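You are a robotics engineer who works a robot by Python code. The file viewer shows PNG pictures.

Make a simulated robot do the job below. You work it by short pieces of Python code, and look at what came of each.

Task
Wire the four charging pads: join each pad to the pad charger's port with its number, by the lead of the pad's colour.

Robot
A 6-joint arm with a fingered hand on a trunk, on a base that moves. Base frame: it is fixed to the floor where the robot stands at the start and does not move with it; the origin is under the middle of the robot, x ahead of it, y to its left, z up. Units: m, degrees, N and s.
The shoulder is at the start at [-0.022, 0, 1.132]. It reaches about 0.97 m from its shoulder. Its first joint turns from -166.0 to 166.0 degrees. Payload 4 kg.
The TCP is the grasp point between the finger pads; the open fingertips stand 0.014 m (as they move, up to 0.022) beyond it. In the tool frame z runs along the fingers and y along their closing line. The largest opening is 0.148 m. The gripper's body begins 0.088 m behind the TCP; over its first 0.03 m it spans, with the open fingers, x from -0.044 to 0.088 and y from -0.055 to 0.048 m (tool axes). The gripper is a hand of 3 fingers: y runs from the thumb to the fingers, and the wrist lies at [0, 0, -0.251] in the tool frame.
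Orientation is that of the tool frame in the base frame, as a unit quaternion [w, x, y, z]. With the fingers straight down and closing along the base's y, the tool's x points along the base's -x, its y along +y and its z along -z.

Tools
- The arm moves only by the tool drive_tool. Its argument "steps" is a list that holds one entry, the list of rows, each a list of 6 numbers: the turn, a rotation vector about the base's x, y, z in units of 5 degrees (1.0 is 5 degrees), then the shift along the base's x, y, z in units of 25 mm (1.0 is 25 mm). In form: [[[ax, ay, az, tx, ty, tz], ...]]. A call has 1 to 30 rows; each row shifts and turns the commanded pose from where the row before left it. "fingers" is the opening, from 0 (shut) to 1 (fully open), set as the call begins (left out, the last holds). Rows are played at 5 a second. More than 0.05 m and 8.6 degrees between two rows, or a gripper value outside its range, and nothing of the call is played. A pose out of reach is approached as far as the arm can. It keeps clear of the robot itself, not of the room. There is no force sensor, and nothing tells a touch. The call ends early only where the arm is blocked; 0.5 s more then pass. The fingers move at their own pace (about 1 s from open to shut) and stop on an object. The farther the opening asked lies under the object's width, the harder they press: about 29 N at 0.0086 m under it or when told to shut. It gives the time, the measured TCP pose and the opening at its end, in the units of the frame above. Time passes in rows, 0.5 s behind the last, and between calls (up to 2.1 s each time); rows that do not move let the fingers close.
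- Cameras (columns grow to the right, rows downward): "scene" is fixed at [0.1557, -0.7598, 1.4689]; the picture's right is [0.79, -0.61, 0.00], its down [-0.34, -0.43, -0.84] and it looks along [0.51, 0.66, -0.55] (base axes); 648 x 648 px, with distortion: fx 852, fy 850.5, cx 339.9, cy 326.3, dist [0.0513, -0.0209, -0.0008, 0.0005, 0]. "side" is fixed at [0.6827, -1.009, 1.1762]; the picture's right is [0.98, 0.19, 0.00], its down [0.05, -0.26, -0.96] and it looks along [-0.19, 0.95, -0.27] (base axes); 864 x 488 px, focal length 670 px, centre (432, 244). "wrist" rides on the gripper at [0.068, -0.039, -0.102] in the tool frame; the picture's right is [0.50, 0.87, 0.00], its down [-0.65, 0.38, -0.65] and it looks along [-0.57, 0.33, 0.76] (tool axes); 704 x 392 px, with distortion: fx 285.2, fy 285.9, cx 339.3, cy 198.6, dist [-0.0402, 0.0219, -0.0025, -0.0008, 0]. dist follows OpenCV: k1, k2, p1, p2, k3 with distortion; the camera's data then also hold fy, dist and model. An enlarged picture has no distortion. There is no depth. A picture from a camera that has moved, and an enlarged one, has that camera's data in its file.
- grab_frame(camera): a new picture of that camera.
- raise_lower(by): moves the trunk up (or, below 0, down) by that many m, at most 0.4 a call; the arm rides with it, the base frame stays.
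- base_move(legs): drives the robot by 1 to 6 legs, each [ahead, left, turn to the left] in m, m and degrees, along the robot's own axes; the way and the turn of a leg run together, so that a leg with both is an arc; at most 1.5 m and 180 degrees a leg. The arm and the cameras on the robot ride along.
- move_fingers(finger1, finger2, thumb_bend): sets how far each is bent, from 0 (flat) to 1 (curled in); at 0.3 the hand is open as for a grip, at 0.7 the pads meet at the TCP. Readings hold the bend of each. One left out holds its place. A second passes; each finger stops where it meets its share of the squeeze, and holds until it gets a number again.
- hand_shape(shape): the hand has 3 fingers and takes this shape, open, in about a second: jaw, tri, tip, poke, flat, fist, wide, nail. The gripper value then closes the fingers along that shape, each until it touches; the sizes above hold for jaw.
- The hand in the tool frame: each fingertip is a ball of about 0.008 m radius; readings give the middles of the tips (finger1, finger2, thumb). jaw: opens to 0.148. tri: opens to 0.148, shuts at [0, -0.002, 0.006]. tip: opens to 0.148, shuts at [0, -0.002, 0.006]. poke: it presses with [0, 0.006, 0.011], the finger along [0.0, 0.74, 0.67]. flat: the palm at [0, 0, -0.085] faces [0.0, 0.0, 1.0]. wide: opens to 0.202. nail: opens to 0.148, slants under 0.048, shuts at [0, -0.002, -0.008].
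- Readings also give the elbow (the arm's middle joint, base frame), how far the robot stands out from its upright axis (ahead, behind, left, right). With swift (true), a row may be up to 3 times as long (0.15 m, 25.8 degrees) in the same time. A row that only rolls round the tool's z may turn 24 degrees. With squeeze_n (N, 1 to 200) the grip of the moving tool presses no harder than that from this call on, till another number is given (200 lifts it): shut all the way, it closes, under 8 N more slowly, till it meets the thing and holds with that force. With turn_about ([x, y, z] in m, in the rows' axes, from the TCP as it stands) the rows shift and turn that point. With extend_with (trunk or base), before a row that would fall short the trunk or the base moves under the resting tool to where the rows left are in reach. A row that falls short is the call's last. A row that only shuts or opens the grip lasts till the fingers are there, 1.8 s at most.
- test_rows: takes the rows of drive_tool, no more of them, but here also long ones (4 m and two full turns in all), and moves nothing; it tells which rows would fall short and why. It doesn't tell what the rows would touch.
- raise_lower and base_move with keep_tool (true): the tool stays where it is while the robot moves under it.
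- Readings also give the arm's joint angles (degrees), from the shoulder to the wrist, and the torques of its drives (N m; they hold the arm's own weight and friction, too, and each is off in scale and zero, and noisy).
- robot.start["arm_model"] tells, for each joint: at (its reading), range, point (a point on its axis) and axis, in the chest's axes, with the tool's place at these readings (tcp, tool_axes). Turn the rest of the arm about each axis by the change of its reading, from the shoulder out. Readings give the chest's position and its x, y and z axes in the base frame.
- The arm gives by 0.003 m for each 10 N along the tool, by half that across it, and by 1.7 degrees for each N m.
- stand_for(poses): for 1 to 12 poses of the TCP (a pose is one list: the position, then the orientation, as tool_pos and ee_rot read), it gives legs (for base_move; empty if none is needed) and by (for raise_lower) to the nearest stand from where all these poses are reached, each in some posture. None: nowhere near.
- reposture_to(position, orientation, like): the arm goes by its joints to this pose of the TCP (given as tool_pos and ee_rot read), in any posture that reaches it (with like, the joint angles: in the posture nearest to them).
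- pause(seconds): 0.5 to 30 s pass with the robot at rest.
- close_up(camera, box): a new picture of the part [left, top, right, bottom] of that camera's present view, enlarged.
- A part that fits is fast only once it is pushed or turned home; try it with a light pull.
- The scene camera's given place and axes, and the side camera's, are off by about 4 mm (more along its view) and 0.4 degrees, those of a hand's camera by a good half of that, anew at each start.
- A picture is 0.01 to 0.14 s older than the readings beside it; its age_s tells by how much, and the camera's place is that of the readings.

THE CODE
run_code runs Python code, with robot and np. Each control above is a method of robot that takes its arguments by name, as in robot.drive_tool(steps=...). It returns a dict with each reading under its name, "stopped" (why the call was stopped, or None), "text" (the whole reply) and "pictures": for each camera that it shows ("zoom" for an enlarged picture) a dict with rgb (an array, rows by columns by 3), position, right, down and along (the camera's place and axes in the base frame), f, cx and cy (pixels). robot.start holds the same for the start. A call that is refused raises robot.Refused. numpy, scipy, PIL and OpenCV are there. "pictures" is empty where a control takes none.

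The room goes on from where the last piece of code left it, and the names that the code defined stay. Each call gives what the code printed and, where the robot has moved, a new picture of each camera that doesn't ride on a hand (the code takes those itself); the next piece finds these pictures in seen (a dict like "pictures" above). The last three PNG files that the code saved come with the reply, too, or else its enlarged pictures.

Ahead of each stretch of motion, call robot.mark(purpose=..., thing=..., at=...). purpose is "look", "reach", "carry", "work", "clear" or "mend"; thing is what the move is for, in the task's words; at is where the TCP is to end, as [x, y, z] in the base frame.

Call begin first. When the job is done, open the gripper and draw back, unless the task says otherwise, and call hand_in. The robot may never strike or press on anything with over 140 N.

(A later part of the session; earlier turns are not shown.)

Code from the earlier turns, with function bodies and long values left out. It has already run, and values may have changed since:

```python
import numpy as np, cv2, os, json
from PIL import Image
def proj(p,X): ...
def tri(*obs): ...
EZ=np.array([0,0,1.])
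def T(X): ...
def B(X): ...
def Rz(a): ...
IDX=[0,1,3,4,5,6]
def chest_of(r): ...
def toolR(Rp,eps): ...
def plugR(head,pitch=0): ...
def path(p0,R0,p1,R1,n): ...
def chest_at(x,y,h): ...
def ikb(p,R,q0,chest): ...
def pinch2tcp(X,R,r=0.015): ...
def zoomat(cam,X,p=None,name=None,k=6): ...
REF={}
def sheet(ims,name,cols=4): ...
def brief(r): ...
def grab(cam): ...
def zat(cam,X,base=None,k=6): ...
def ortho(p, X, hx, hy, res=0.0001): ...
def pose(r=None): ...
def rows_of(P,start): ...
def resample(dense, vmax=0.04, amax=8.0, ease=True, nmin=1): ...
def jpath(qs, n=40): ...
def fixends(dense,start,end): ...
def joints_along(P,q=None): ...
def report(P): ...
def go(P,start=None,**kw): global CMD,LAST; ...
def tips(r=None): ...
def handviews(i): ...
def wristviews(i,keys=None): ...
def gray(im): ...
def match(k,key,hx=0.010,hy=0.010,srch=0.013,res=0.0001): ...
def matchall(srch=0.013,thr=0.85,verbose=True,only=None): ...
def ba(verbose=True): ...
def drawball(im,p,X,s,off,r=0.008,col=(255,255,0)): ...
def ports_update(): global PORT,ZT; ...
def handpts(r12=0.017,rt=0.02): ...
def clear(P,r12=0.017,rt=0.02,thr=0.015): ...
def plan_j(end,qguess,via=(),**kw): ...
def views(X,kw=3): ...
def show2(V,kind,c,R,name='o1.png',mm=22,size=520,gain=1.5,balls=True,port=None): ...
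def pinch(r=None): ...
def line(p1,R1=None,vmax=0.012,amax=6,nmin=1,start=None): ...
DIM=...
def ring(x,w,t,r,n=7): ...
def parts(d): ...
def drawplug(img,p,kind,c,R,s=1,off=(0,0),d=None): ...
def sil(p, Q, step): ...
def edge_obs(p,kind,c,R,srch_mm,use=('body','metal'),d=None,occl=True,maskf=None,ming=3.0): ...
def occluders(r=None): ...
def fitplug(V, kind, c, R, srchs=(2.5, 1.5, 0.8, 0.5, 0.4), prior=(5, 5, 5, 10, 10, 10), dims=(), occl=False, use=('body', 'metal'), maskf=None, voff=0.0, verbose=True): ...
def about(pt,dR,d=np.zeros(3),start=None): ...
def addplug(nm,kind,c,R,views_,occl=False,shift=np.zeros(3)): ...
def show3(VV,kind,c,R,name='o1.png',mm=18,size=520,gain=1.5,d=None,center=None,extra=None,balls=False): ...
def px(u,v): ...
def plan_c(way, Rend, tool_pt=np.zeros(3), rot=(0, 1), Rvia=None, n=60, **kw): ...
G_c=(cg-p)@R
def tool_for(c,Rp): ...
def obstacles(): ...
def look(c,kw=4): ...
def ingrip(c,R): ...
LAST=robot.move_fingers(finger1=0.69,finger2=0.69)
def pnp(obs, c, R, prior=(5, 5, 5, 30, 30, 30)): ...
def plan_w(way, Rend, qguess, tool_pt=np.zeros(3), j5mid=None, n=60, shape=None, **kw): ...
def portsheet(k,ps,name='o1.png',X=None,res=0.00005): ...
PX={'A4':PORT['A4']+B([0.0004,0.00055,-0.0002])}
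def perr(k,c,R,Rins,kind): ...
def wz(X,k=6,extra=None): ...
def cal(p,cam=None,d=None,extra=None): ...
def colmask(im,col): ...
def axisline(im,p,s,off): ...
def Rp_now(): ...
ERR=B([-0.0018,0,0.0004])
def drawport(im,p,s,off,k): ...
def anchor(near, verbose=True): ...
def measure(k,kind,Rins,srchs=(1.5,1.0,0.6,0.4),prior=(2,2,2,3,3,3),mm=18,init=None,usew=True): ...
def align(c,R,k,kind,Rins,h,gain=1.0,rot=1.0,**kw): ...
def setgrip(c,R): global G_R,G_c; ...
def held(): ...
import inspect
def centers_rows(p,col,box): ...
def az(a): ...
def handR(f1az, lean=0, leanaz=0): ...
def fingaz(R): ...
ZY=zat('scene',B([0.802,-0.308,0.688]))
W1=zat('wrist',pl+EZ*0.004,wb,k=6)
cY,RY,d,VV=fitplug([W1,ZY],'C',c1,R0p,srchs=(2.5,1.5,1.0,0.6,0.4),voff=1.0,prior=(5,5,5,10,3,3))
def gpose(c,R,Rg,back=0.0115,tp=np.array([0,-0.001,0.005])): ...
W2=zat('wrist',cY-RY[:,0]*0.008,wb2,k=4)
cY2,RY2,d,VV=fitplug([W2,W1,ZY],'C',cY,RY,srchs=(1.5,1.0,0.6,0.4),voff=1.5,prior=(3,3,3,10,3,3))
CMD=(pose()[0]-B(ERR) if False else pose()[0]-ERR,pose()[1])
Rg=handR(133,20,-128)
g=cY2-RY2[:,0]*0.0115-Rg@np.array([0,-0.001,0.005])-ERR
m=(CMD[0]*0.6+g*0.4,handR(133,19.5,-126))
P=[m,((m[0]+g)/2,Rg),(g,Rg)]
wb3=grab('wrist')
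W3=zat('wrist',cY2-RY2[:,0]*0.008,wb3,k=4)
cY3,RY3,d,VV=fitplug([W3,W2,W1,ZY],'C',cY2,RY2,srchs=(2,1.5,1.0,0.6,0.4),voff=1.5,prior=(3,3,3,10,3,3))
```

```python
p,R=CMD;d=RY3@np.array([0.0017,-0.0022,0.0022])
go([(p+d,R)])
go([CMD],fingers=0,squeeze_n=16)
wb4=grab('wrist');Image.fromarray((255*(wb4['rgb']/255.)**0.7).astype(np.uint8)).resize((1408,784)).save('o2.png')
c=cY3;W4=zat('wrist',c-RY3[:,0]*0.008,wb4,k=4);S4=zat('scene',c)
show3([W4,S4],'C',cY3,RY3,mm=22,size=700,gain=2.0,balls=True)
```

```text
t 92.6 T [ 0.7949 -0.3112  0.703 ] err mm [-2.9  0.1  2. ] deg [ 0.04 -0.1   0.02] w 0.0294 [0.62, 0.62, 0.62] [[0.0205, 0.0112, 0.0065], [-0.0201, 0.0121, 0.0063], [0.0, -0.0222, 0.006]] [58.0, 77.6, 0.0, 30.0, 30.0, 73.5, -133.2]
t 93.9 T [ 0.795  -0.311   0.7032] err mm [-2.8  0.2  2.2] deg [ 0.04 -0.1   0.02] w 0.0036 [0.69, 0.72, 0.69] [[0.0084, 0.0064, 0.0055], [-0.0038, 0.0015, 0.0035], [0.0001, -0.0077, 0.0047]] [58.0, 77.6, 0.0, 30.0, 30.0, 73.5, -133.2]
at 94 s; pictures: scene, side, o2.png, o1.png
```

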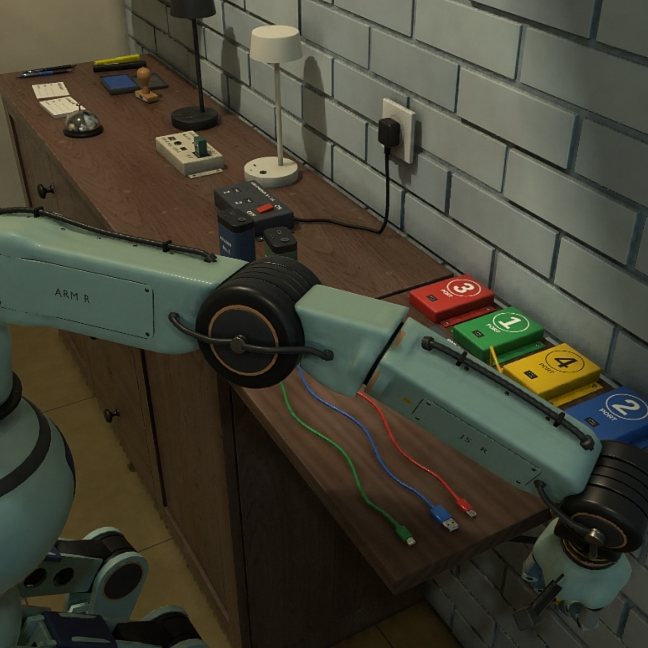

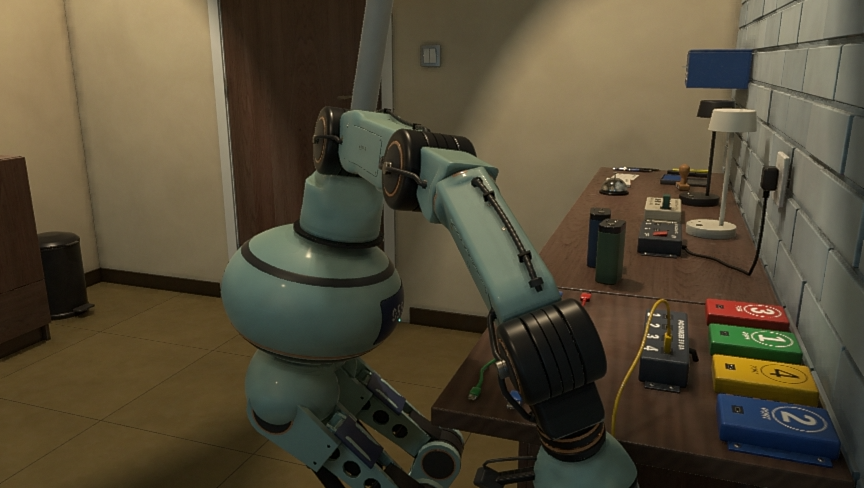

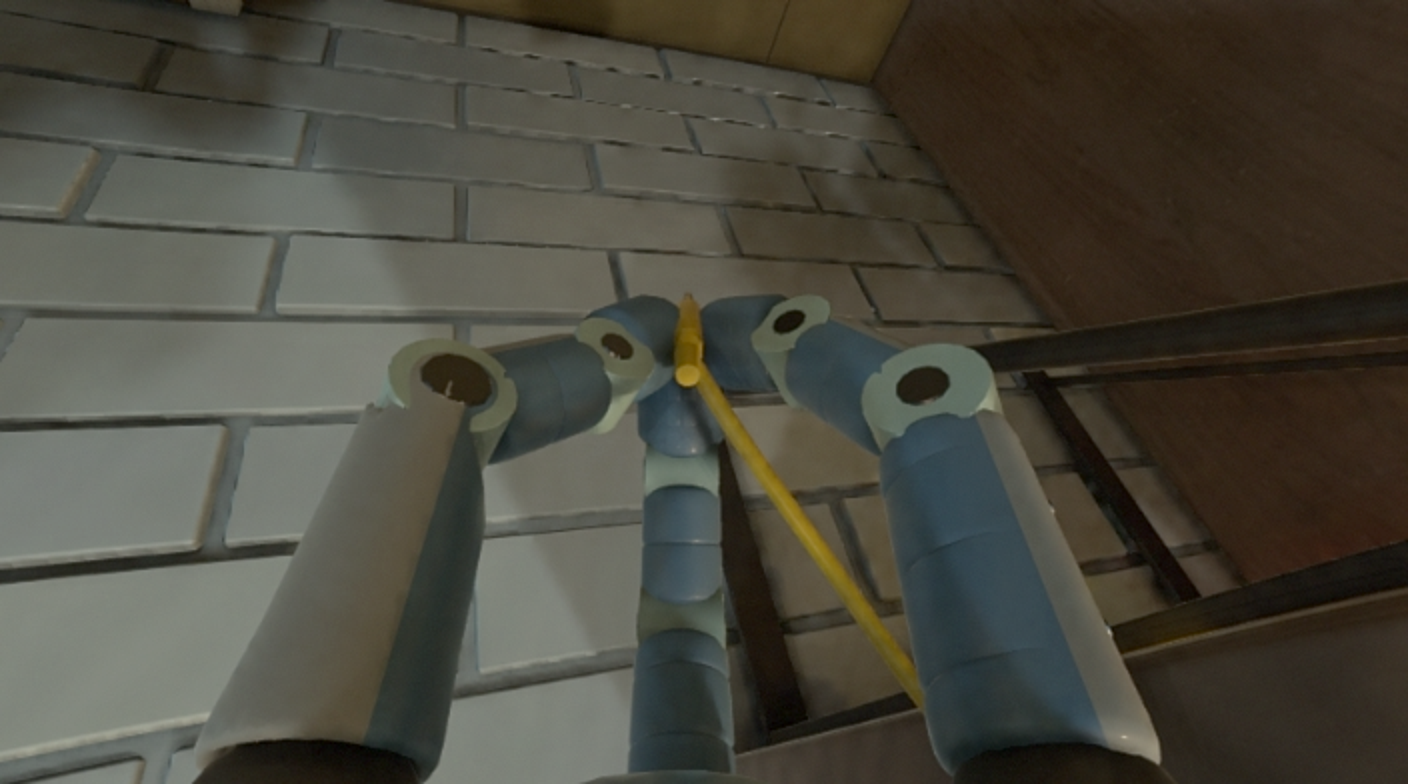

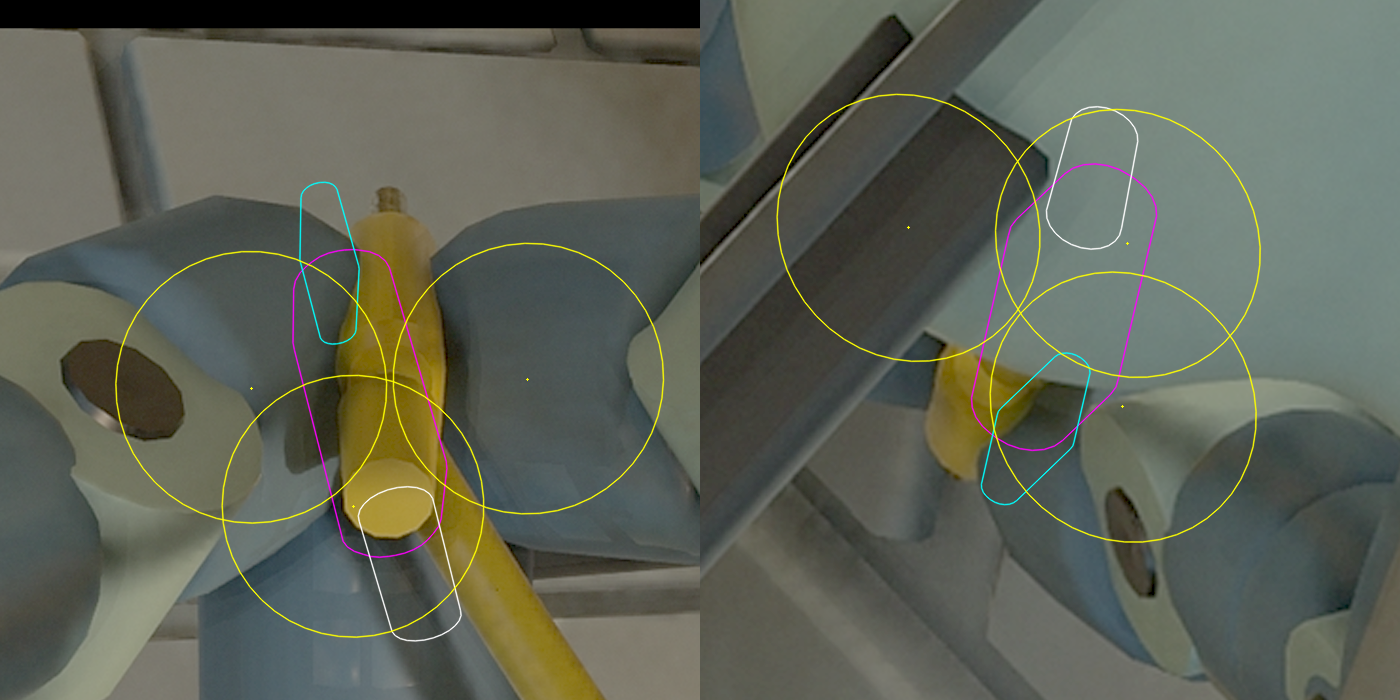

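```python
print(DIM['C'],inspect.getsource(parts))
p,Rt=pose()
# plug frame: fwd ~ tool z, left ~ toward finger2
l=Rt@np.array([-0.866,0.5,0]);f=Rt[:,2];Rp0=np.stack([f,l,np.cross(f,l)],1)
best=[]
for tilt in (-30,-15,0,15,30):
    Rp=Rp0@Rz(tilt);c=(tips()[0]+tips()[2])/2+Rp[:,0]*0.011+Rp[:,1]*0.002
    obs=[((-0.0265,0,0),px(389,498)),((0.0070,-0.0041,0),px(388,187)),((0,-0.0055,0),px(388,212)),((-0.0165,-0.0050,0),px(390,350))]
    cc,RR=pnp(obs,c,Rp,prior=(1,1,0.5,5,5,30));ingrip(cc,RR)
cI,RI=cc,RR
show3([W4,S4],'C',cI,RI,mm=22,size=700,gain=2.0,balls=True,center=cY3-RY3[:,0]*0.004)
```

```text
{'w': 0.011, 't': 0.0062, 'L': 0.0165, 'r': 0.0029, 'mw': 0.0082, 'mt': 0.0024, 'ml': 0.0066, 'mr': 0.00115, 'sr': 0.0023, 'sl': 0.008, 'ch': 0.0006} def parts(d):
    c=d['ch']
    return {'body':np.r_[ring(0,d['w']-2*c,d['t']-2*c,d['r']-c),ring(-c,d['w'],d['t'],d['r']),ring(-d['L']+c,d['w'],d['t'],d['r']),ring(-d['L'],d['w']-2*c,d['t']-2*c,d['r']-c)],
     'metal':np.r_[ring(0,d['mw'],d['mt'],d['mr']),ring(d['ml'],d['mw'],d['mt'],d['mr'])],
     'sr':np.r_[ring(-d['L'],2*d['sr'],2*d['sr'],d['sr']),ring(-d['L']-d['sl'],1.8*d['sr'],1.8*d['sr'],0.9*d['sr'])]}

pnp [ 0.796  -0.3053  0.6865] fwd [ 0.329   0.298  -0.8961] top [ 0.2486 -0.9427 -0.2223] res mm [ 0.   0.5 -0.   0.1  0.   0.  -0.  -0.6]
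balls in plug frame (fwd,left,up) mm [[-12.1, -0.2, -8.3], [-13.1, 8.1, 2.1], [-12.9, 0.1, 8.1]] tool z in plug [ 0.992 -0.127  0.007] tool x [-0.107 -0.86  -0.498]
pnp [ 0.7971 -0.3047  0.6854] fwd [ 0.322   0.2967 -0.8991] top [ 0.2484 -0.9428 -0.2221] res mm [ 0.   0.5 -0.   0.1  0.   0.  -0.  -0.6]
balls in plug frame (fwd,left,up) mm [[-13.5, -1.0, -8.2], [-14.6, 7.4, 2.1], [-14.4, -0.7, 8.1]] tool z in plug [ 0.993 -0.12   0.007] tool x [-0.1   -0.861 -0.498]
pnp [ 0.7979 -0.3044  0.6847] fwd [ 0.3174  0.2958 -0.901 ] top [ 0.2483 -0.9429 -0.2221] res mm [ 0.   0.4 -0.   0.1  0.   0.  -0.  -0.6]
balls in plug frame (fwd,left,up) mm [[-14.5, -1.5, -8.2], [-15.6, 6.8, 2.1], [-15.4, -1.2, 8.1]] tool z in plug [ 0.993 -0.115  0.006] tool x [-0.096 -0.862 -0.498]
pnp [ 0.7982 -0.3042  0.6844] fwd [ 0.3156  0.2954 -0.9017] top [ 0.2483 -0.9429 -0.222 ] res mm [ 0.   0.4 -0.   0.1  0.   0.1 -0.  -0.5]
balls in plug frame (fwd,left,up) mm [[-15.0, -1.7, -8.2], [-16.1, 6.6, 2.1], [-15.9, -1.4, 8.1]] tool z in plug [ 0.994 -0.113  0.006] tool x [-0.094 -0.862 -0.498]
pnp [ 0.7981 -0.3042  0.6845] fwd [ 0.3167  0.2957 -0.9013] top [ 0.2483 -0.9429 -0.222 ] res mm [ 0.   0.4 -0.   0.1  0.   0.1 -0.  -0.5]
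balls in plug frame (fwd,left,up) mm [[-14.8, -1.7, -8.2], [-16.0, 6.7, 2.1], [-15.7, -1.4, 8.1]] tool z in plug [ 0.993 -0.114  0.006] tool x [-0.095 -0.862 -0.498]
at 94 s; pictures: o1.png
```

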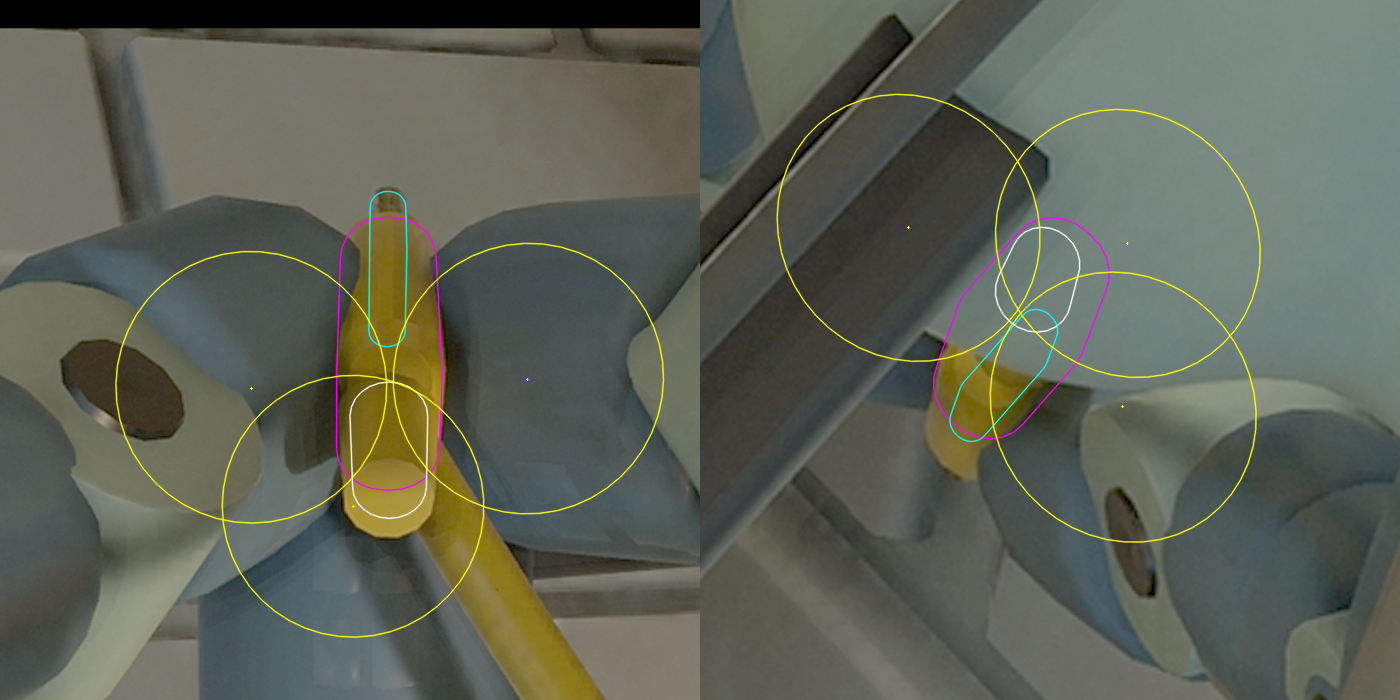

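```python
Rp=Rp0@Rz(-30);c=(tips()[0]+tips()[2])/2+Rp[:,0]*0.011+Rp[:,1]*0.002
cI,RI=pnp(obs,c,Rp,prior=(1,1,0.5,5,5,30));setgrip(cI,RI)
RC=plugR(0,90);print(T(RC[:,1]))
t=tool_for(PORT['Cyel']+EZ*0.0,RC);print(fingaz(t[1]),T(t[1][:,2]))
print(ikb(*t,[25,40,0,80,0,55,-160],chest_of(LAST)))
clear([t],0.01,0.01,thr=0.03)
ims=[]
for k in ['Cyel']:
    portsheet(k,[cal(REF[k,'scene'],'scene'),cal(REF[k,'side'],'side')])
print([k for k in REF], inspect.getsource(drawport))
```

```text
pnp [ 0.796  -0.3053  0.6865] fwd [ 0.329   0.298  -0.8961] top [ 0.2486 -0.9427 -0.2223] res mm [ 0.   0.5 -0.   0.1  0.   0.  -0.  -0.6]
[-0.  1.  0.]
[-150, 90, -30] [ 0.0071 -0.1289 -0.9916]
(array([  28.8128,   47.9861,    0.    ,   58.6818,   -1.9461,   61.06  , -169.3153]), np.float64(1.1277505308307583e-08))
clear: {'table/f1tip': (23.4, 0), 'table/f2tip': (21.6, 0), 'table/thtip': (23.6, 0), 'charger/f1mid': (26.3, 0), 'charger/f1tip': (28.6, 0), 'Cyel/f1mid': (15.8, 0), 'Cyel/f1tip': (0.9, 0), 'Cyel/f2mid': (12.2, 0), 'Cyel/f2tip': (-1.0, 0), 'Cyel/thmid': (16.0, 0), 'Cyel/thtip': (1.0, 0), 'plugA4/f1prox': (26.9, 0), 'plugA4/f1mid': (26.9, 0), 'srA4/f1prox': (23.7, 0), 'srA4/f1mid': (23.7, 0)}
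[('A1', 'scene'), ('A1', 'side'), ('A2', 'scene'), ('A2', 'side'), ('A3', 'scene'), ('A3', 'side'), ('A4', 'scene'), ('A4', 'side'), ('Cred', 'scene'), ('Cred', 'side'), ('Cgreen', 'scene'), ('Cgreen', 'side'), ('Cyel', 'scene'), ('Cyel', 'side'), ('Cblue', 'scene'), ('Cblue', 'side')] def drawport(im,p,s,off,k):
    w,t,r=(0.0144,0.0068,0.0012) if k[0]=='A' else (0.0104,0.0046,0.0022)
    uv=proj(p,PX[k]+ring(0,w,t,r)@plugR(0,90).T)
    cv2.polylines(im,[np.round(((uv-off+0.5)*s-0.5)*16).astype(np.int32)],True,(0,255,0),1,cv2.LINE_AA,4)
at 94 s; pictures: o1.png
```

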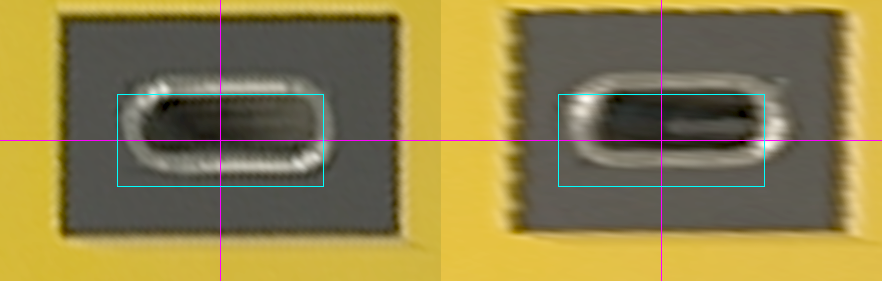

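```python
def rimfit(p,X,kind):
    res=0.00005;im=ortho(p,X,0.007,0.011,res).astype(float).mean(2);h,w=im.shape
    im=np.clip(im,0,np.percentile(im[h//2-80:h//2+80,w//2-150:w//2+150],88))
    a,b,r=(0.00675,0.00305,0.0009) if kind=='A' else (0.00485,0.0019,0.0019)
    yy,xx=np.mgrid[-90:91,-165:166]*res
    q=np.stack([np.abs(xx)-(a-r),np.abs(yy)-(b-r)]);sd=np.hypot(np.maximum(q[0],0),np.maximum(q[1],0))+np.minimum(q.max(0),0)-r
    Tm=(1-(sd/0.0004)**2)*np.exp(-(sd/0.0004)**2/2)
    m=cv2.filter2D(im.astype(np.float32),-1,Tm.astype(np.float32));m=m[h//2-40:h//2+41,w//2-40:w//2+41]
    v,u=np.unravel_index(m.argmax(),m.shape)
    return X+B([-(v-40)*res,-(u-40)*res,0])
PXn={}
for k in PORT:
    if k not in ['A1','A2','A3','A4','Cred','Cgreen','Cyel','Cblue']: continue
    ps=[cal(REF[k,'scene'],'scene'),cal(REF[k,'side'],'side')]
    X,e=tri(*[(p,*proj(p,rimfit(p,PORT[k],k[0]))[0]) for p in ps]);PXn[k]=X
    print(k,np.round(T(X)*1000,2),np.round(T(X-PORT[k])*1000,2),np.round(e[0]*1000,2))
print(T(PX['A4'])*1000)
ims=[]
for k in PXn:
    portsheet(k,[cal(REF[k,'scene'],'scene'),cal(REF[k,'side'],'side')],name='tmp.png',X=PXn[k]);ims.append(np.array(Image.open('tmp.png')))
sheet(ims,'o1.png',2)
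```

```text
A1 [841.52  20.31 833.83] [ 0.32  0.64 -0.29] 0.0
A2 [841.57 -19.87 833.81] [ 0.11  0.22 -0.31] 0.02
A3 [841.65 -59.95 833.77] [-0.03  0.42 -0.35] 0.0
A4 [ 841.67 -100.24  833.82] [ 0.37  0.75 -0.31] 0.01
Cred [914.74 122.94 821.85] [ 0.45  0.8  -0.31] 0.04
Cgreen [914.84  14.35 821.87] [ 0.31  0.55 -0.29] 0.02
Cyel [914.98 -94.33 821.92] [ 1.04 -0.18 -0.24] 0.04
Cblue [ 915.09 -202.82  821.94] [ 0.74 -0.21 -0.22] 0.02
[ 841.7008 -100.434   833.9249]
at 94 s; pictures: tmp.png, o1.png
```

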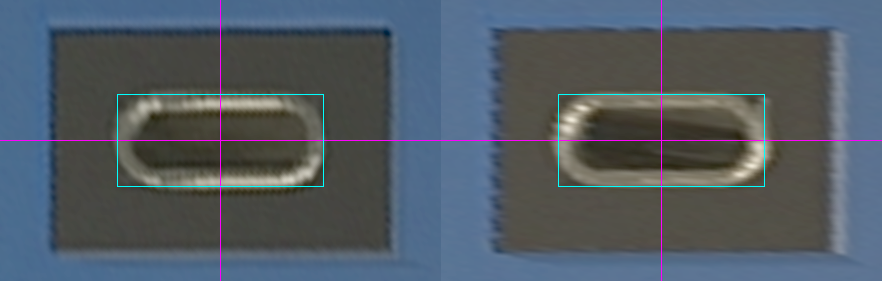

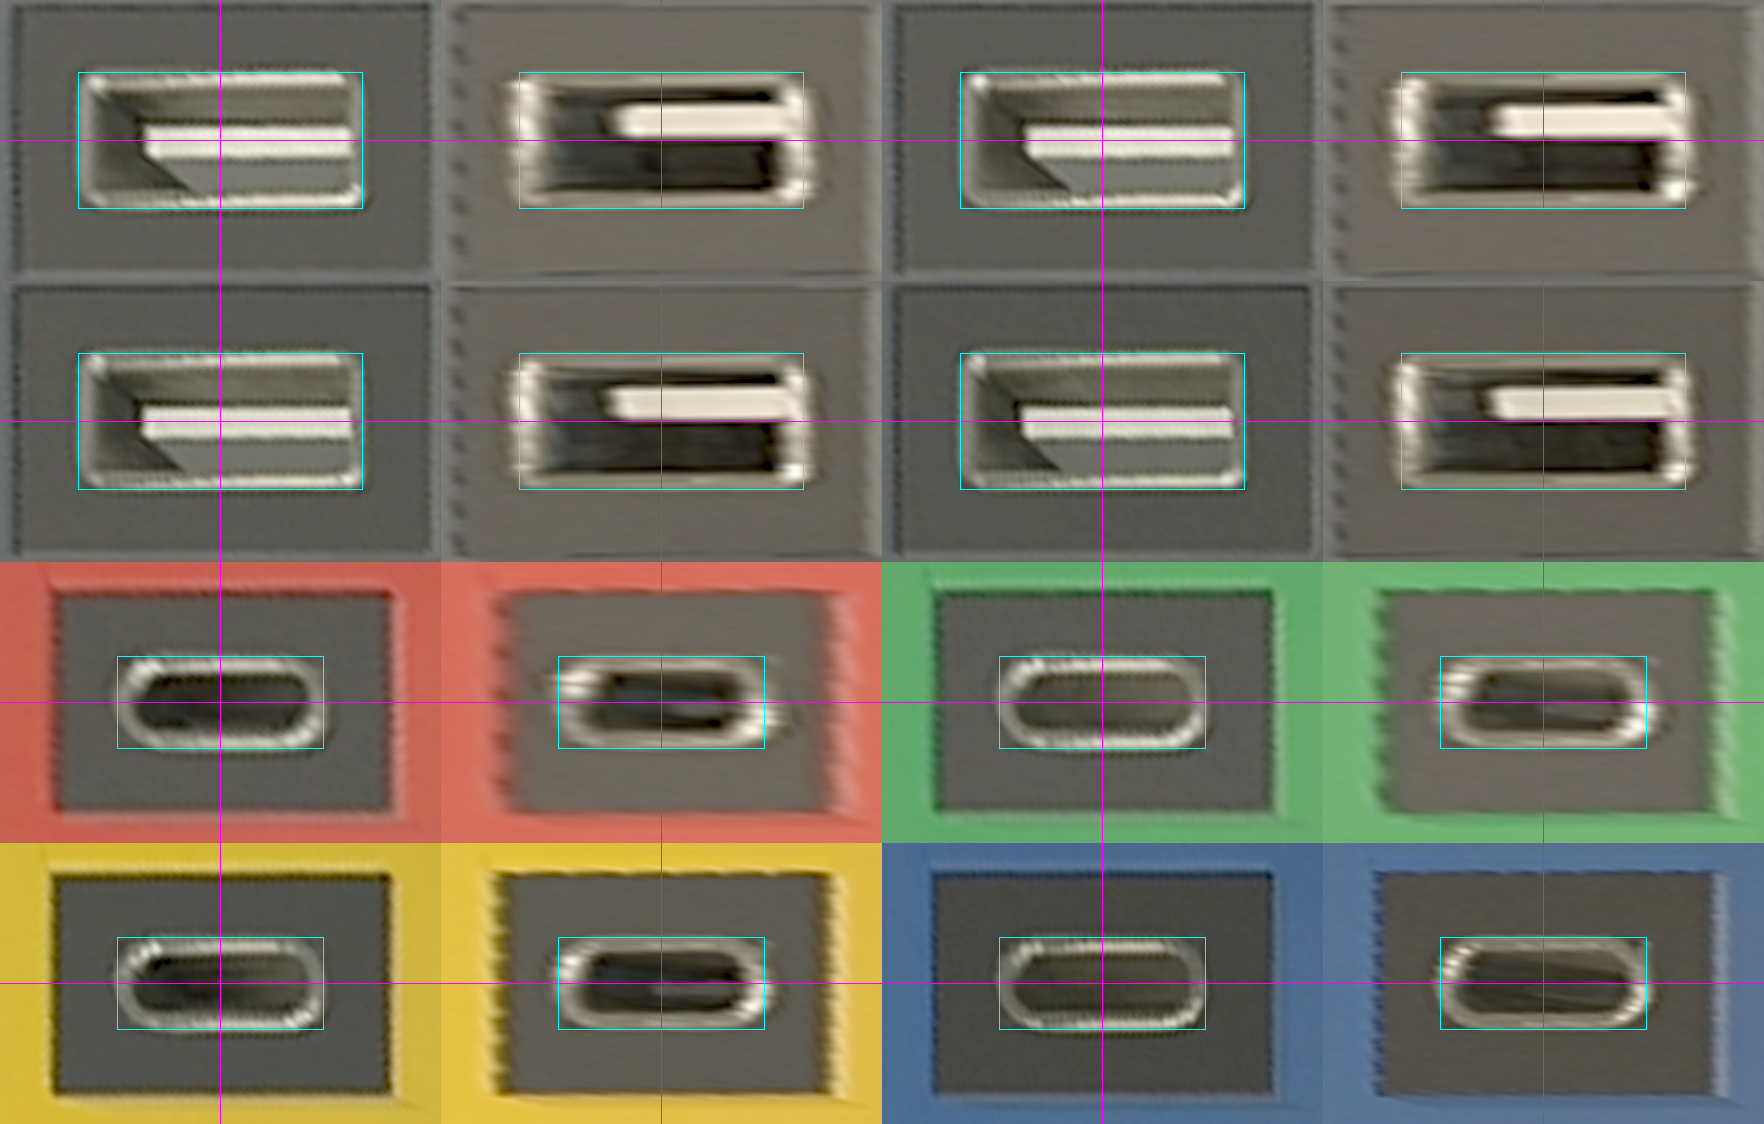

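```python
for k in PXn:
    if k!='A4': PX[k]=PXn[k]+B([0,-0.00015,0.0001])
DIM['C']['sl']=0.010
hov=PX['Cyel']+EZ*(0.0066+0.009)
t=tool_for(hov,RC)
c,_=held()
P=plan_c([c+B([-0.004,-0.012,0.05]),B([0.812,-0.318,0.825]),B([0.87,-0.26,0.875]),B([0.912,-0.16,0.875]),hov+B([0,-0.008,0.012]),hov],t[1],tool_pt=G_c,rot=(0.25,0.85),vmax=0.025,amax=7)
print(len(P));report(P);clear(P,0.01,0.01,thr=0.02)
print(robot.test_rows(steps=[rows_of(P,CMD)[:30]])['text'][:200])
```

```text
20
[ 0.797 -0.314  0.71 ] z [ 0.21  0.27 -0.94] wrist [ 0.744 -0.381  0.946] [  58   78   27   30   75 -132    0]
[ 0.794 -0.319  0.733] z [ 0.21  0.27 -0.94] wrist [ 0.741 -0.387  0.969] [  59   77   26   29   78 -132    0]
[ 0.794 -0.324  0.756] z [ 0.21  0.27 -0.94] wrist [ 0.741 -0.392  0.992] [  59   76   24   29   81 -131    0]
[ 0.796 -0.328  0.78 ] z [ 0.21  0.27 -0.94] wrist [ 0.743 -0.395  1.015] [  60   77   18   29   85 -128    0]
[ 0.8   -0.329  0.803] z [ 0.21  0.27 -0.94] wrist [ 0.748 -0.396  1.039] [  60   78   12   28   89 -127    2]
[ 0.807 -0.327  0.824] z [ 0.17  0.25 -0.95] wrist [ 0.764 -0.39   1.063] [  59   76   12   26   90 -131    7]
[ 0.817 -0.321  0.844] z [ 0.14  0.23 -0.96] wrist [ 0.782 -0.378  1.085] [  57   74   12   24   91 -135   10]
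[ 0.83  -0.311  0.86 ] z [ 0.11  0.2  -0.97] wrist [ 0.802 -0.362  1.104] [  56   73   12   22   92 -139   13]
[ 0.844 -0.298  0.872] z [ 0.08  0.18 -0.98] wrist [ 0.822 -0.342  1.119] [  54   71   12   19   92 -143   14]
[ 0.858 -0.282  0.882] z [ 0.06  0.15 -0.99] wrist [ 0.843 -0.318  1.13 ] [  51   70   12   17   93 -147   14]
[ 0.872 -0.264  0.889] z [ 0.04  0.11 -0.99] wrist [ 0.861 -0.292  1.138] [  49   69   12   15   93 -151   13]
[ 0.884 -0.244  0.894] z [ 0.03  0.08 -1.  ] wrist [ 0.878 -0.263  1.144] [  46   68   12   12   93 -154   10]
[ 0.895 -0.223  0.896] z [ 0.01  0.04 -1.  ] wrist [ 0.892 -0.233  1.147] [  44   67   12   10   93 -158    6]
[ 0.904 -0.201  0.896] z [ 0.01  0.   -1.  ] wrist [ 0.903 -0.202  1.147] [  41   67   12    7   93 -161    0]
[ 0.911 -0.178  0.894] z [ 0.   -0.04 -1.  ] wrist [ 0.911 -0.169  1.145] [  38   76   -6    5  101 -164    0]
[ 0.915 -0.156  0.89 ] z [ 0.   -0.08 -1.  ] wrist [ 0.915 -0.137  1.14 ] [  36   80  -16    2  105 -168    0]
[ 0.917 -0.133  0.883] z [ 0.   -0.12 -0.99] wrist [ 0.916 -0.104  1.133] [  33   84  -24    0  108 -172    0]
[ 0.918 -0.112  0.875] z [ 0.01 -0.13 -0.99] wrist [ 0.916 -0.079  1.123] [  31   87  -29   -1  110 -173    0]
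[ 0.918 -0.093  0.86 ] z [ 0.01 -0.13 -0.99] wrist [ 0.916 -0.061  1.109] [  29   90  -32   -2  110 -171    0]
[ 0.918 -0.088  0.852] z [ 0.01 -0.13 -0.99] wrist [ 0.916 -0.056  1.101] [  29   91  -34   -2  110 -171    0]
clear: {'table/palm': (10.9, 0), 'table/f1prox': (18.1, 1), 'table/f1mid': (18.1, 1), 'Cyel/f1tip': (16.4, 19), 'Cyel/f2tip': (14.5, 19), 'Cyel/thtip': (16.5, 19)}
would fall short: row 6, 7, 9 (row 6: the arm is stretched; short by 0.022 m and 6.0 degrees; another posture of the arm reaches the last pose; with extend_with the robot looks for a place from which
at 94 s; pictures: scene, side
```

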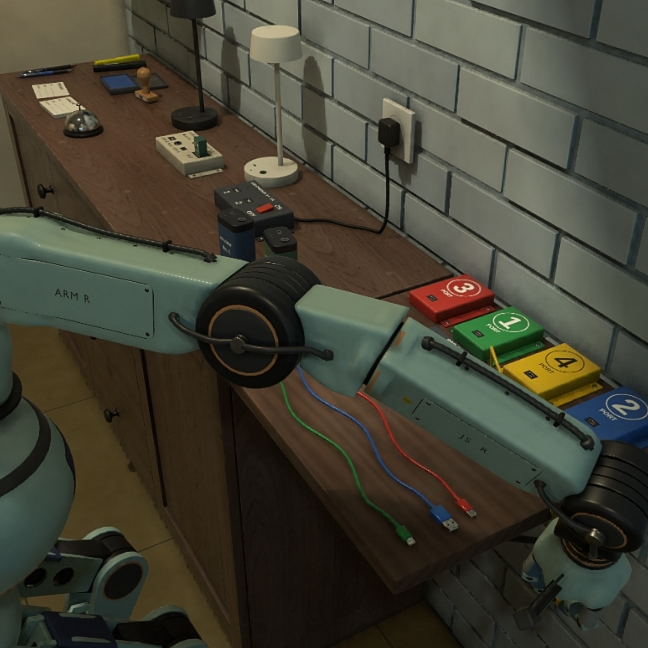

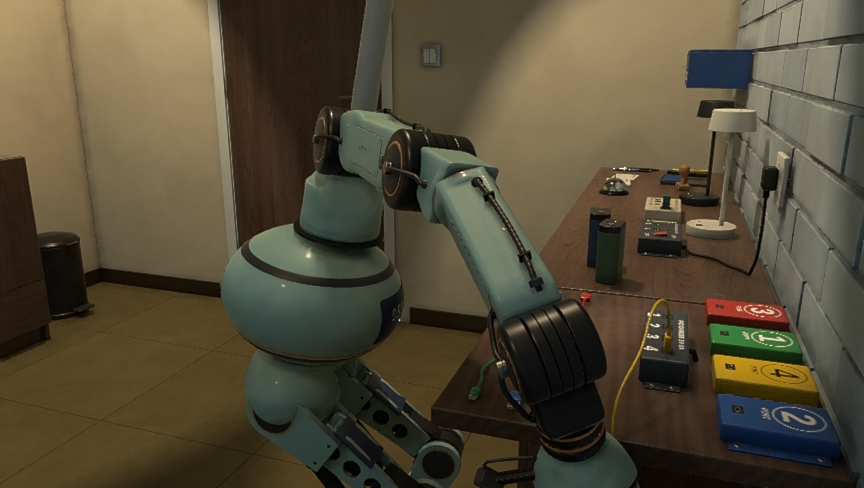

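```python
def joints_along(P,q=None):
    q=np.array(LAST['joint angles'] if q is None else q,float);out=[];ch=chest_of(LAST)
    for p,R in P:
        q=q.copy();q[3]=max(q[3],25);q,e=ikb(p,R,q,ch);out.append(np.r_[q[IDX],e*1000])
    return np.array(out)
P=plan_c([c+B([-0.004,-0.006,0.05]),B([0.80,-0.308,0.825]),B([0.85,-0.255,0.875]),B([0.905,-0.165,0.875]),hov+B([0,-0.008,0.012]),hov],t[1],tool_pt=G_c,rot=(0.1,0.92),Rvia=[handR(140,22,-135),handR(170,19,-150),handR(195,10,165)],vmax=0.025,amax=7)
print(len(P));report(P);clear(P,0.01,0.01,thr=0.02)
print(robot.test_rows(steps=[rows_of(P,CMD)[:30]])['text'][:200])
```

```text
20
[ 0.797 -0.312  0.711] z [ 0.21  0.27 -0.94] wrist [ 0.744 -0.38   0.947] [  58   78   28   30   75 -132    0]
[ 0.795 -0.315  0.735] z [ 0.21  0.27 -0.94] wrist [ 0.742 -0.383  0.971] [  59   75   30   30   76 -132    0]
[ 0.793 -0.318  0.76 ] z [ 0.23  0.27 -0.94] wrist [ 0.736 -0.386  0.995] [  59   72   33   30   76 -134    0]
[ 0.793 -0.32   0.784] z [ 0.24  0.27 -0.93] wrist [ 0.732 -0.388  1.018] [  60   69   34   31   77 -136    0]
[ 0.794 -0.319  0.809] z [ 0.26  0.27 -0.93] wrist [ 0.73  -0.387  1.042] [  60   67   36   32   78 -138    0]
[ 0.798 -0.315  0.833] z [ 0.27  0.26 -0.93] wrist [ 0.731 -0.381  1.065] [  60   64   38   32   77 -142    0]
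[ 0.806 -0.307  0.852] z [ 0.28  0.24 -0.93] wrist [ 0.736 -0.368  1.085] [  60   60   42   32   76 -148    0]
[ 0.816 -0.297  0.865] z [ 0.29  0.23 -0.93] wrist [ 0.744 -0.353  1.099] [  59   57   45   32   74 -154    0]
[ 0.826 -0.285  0.876] z [ 0.29  0.2  -0.94] wrist [ 0.753 -0.336  1.11 ] [  57   55   48   31   72 -160    0]
[ 0.837 -0.272  0.884] z [ 0.28  0.17 -0.94] wrist [ 0.765 -0.316  1.12 ] [  55   52   50   30   70 -164    0]
[ 0.848 -0.258  0.89 ] z [ 0.27  0.14 -0.95] wrist [ 0.78  -0.293  1.129] [  53   50   53   28   67 -168    0]
[ 0.861 -0.242  0.894] z [ 0.25  0.09 -0.96] wrist [ 0.797 -0.265  1.136] [  51   48   55   24   65 -171    0]
[ 0.874 -0.224  0.896] z [ 0.23  0.04 -0.97] wrist [ 0.817 -0.234  1.141] [  47   47   56   20   62 -172    0]
[ 0.887 -0.203  0.896] z [ 0.2  -0.01 -0.98] wrist [ 0.838 -0.2    1.142] [  44   45   57   15   61 -172    0]
[ 0.898 -0.181  0.894] z [ 0.16 -0.05 -0.99] wrist [ 0.858 -0.168  1.141] [  41   45   57   10   61 -172    0]
[ 0.907 -0.159  0.89 ] z [ 0.12 -0.08 -0.99] wrist [ 0.877 -0.139  1.138] [  37   45   57    7   61 -171    0]
[ 0.913 -0.136  0.883] z [ 0.08 -0.1  -0.99] wrist [ 0.893 -0.112  1.132] [  35   46   56    3   63 -171    0]
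[ 0.917 -0.113  0.875] z [ 0.03 -0.11 -0.99] wrist [ 0.908 -0.084  1.124] [  32   47   55    0   65 -171    0]
[ 0.918 -0.093  0.86 ] z [ 0.01 -0.13 -0.99] wrist [ 0.916 -0.061  1.109] [  29   47   57   -2   64 -170    0]
[ 0.918 -0.088  0.852] z [ 0.01 -0.13 -0.99] wrist [ 0.916 -0.056  1.101] [  29   47   58   -2   63 -170    0]
clear: {'table/palm': (9.7, 0), 'table/f1prox': (13.9, 1), 'table/f1mid': (13.9, 1), 'Cyel/f1tip': (16.4, 19), 'Cyel/f2tip': (14.5, 19), 'Cyel/thtip': (16.5, 19)}
every row is in reach
fingertips at the last pose, as now bent (base frame): [[0.884, -0.221, 0.849], [0.894, -0.217, 0.851], [0.898, -0.223, 0.848]]
at 94 s; pictures: scene, side
```

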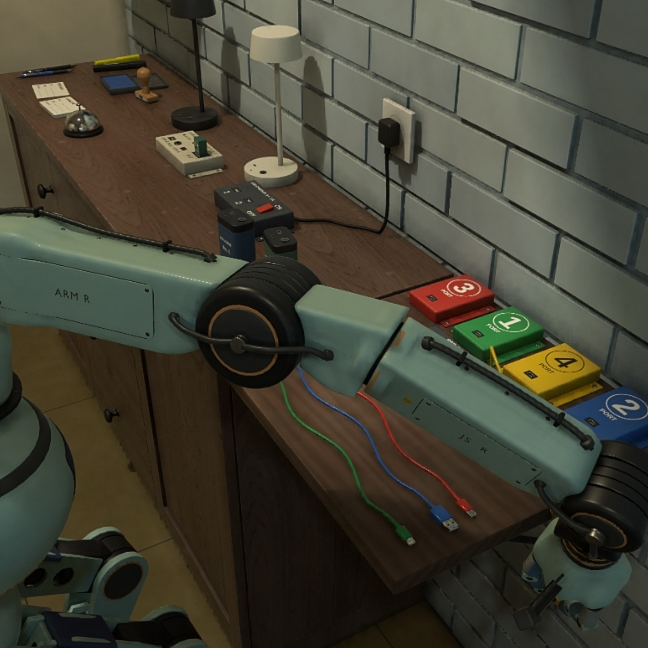

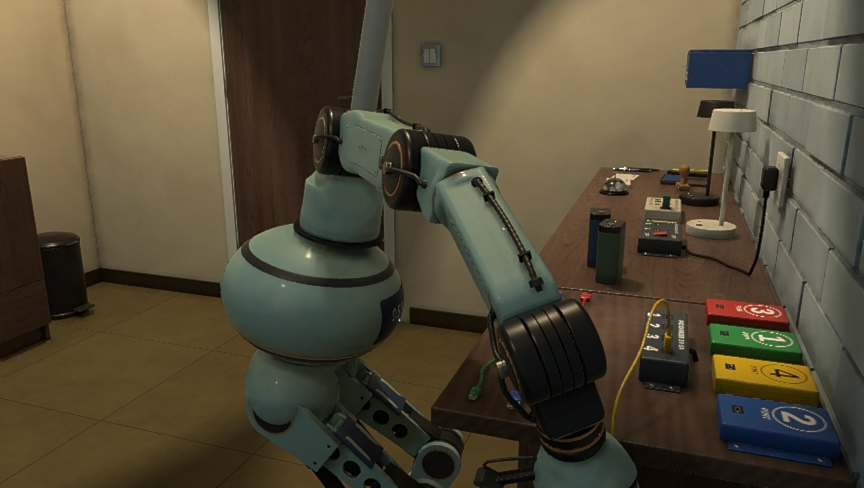

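```python
P=plan_c([c+B([-0.004,-0.006,0.05]),B([0.80,-0.308,0.825]),B([0.85,-0.255,0.875]),B([0.905,-0.165,0.875]),hov+B([0,-0.008,0.012]),hov],t[1],tool_pt=G_c,rot=(0.1,0.94),Rvia=[handR(138,22,-135),handR(161,19,-150),handR(186,10,165)],vmax=0.025,amax=7)
J=joints_along(P);print(J[:,5].round(),J[:,2].min());assert 'every row' in robot.test_rows(steps=[rows_of(P,CMD)[:30]])['text']
robot.mark(purpose='carry',thing='yellow lead: small plug to the yellow pad',at=list(map(float,t[0])))
go(P)
c,R=held();V=look(c)
show3(V,'C',c,R,mm=20,center=c+R[:,0]*0.0,gain=1.7,extra=lambda im,p,s,off:drawport(im,p,s,off,'Cyel'))
Image.fromarray(grab('wrist')['rgb']).resize((1408,784)).save('o2.png')
```

```text
[-132. -132. -134. -135. -136. -139. -144. -149. -154. -158. -160. -161. -162. -162. -164. -165. -168. -170. -170.] 27.91567850505489
t 98.2 T [ 0.9164 -0.0868  0.8534] err mm [-1.3  1.4  1.5] deg [0.16 0.07 0.09] w 0.004 [0.7, 0.73, 0.7] [[0.0059, 0.0076, 0.004], [-0.0016, 0.001, 0.0024], [-0.0002, -0.0068, 0.004]] [29.0, 46.4, 0.0, 58.9, -1.8, 62.5, -169.6]
at 99 s; pictures: scene, side, o1.png, o2.png
```

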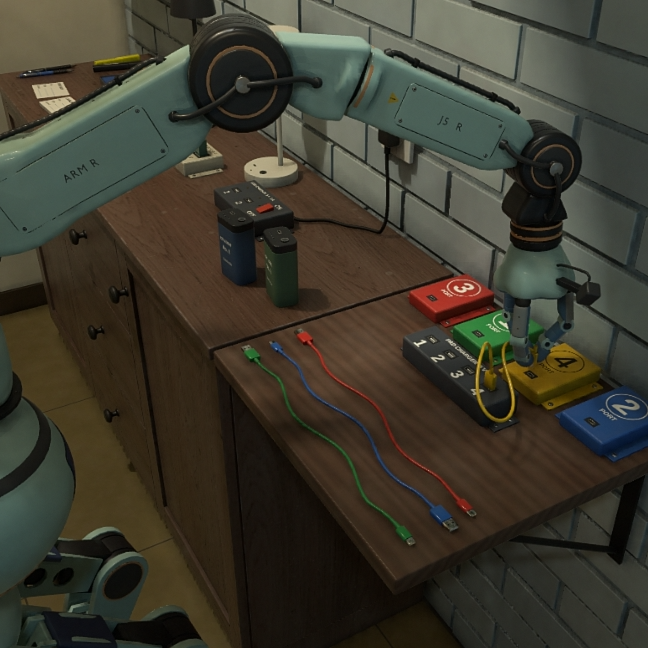

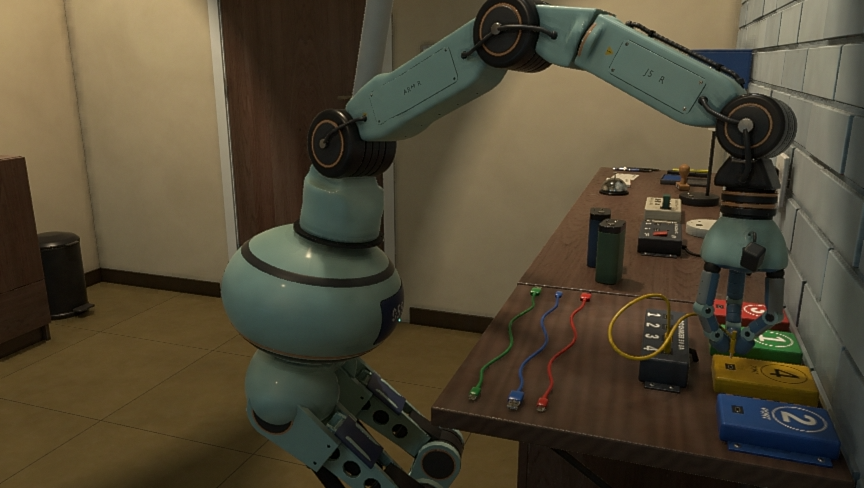

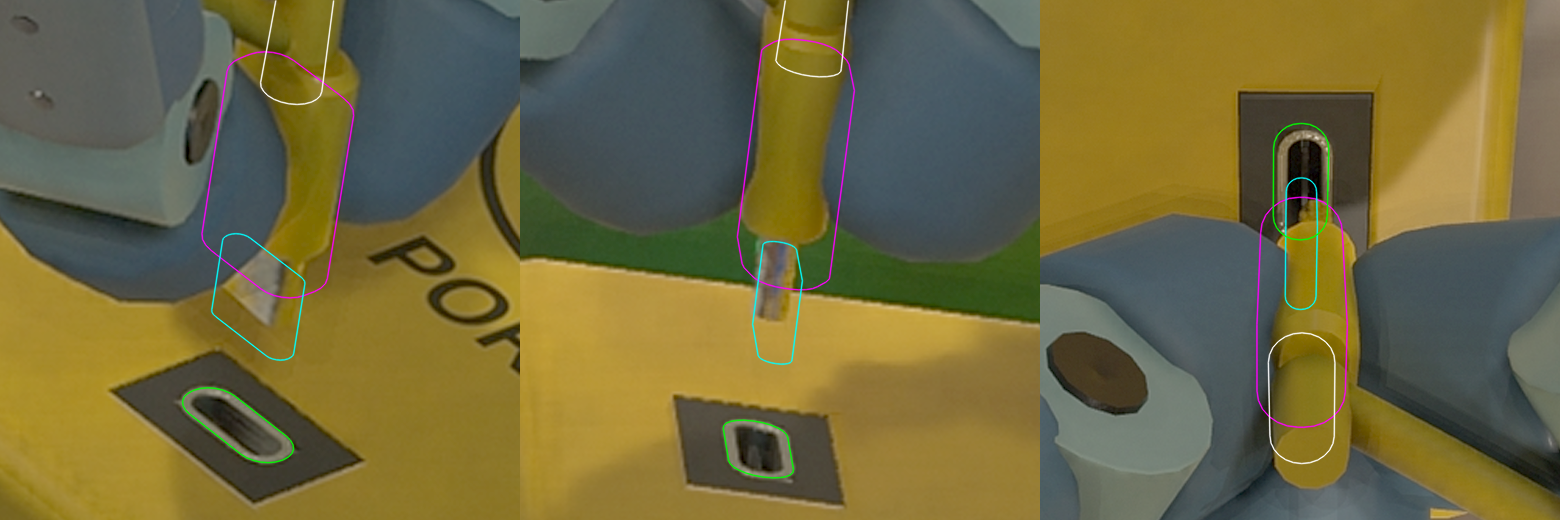

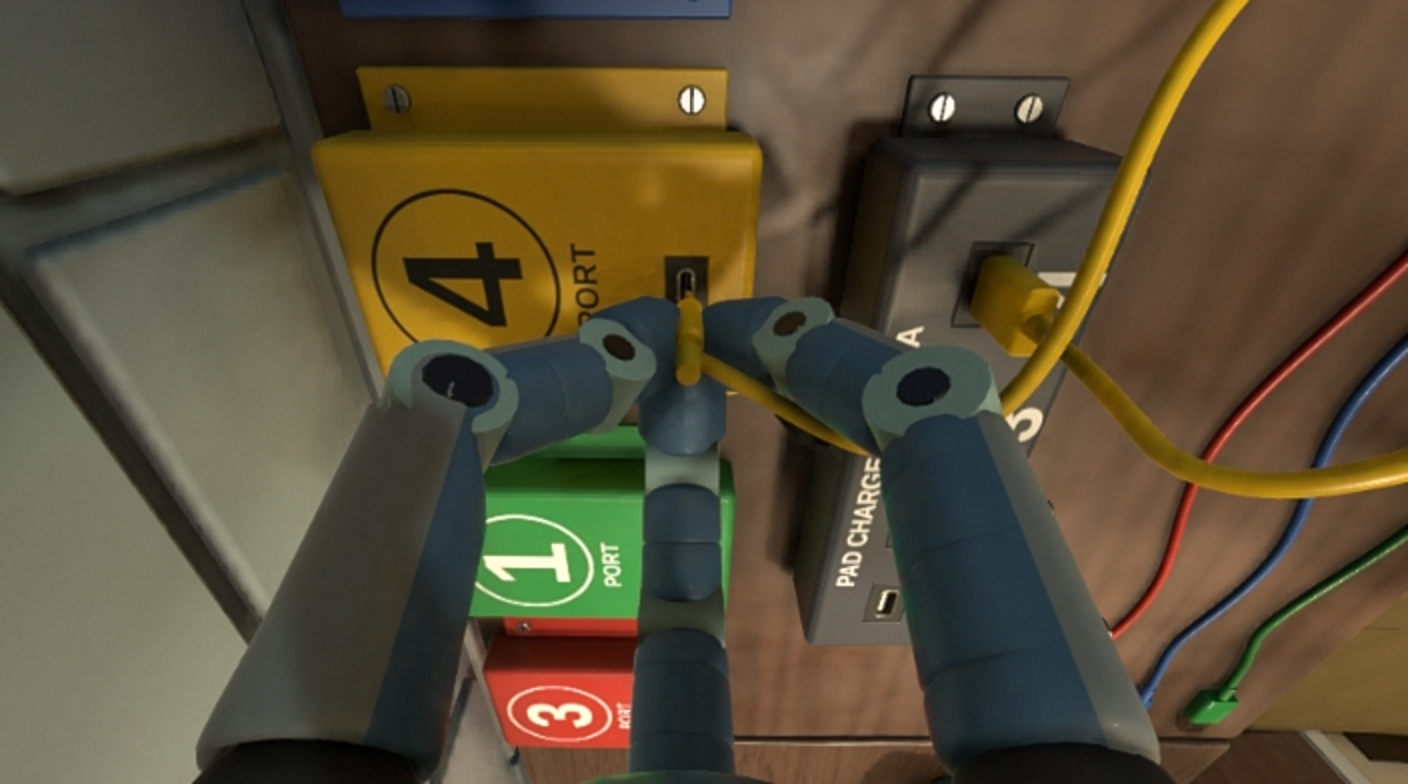

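```python
X,e=tri(px(272,322),px(770,320));print(T(X-PX['Cyel']),e)
c,R,e,a=measure('Cyel','C',RC,init=(c+EZ*0.0032,R),srchs=(1.2,0.8,0.5,0.4),mm=16)
```

```text
[-0.0006 -0.0025  0.0118] [6.0431713716322965e-05, 6.0431713716247586e-05]
anchor ['pCgreen', 'nCgreen', 'nCyel'] [-0.16 -0.79  0.38 -0.31 -0.13 -0.81] res 0.08
fit [ 0.9145 -0.0945  0.8412] fwd [-0.01   0.021 -1.   ] left [0.063 0.998 0.02 ] n [76, 84, 59] sd [0.03 0.03 0.02 0.33 0.08 0.2 ] {} voff [-0. -0. -0.  0.]
balls in plug frame (fwd,left,up) mm [[-8.1, 5.6, -8.1], [-9.4, 9.6, 1.1], [-8.7, 4.7, 7.6]] tool z in plug [ 0.989 -0.146  0.025] tool x [-0.12  -0.888 -0.444]
tip minus port mm [-0.51  0.09 12.58] turn off deg [ 1.2  0.6 -3.6]
at 99 s; pictures: o1.png, o2.png
```

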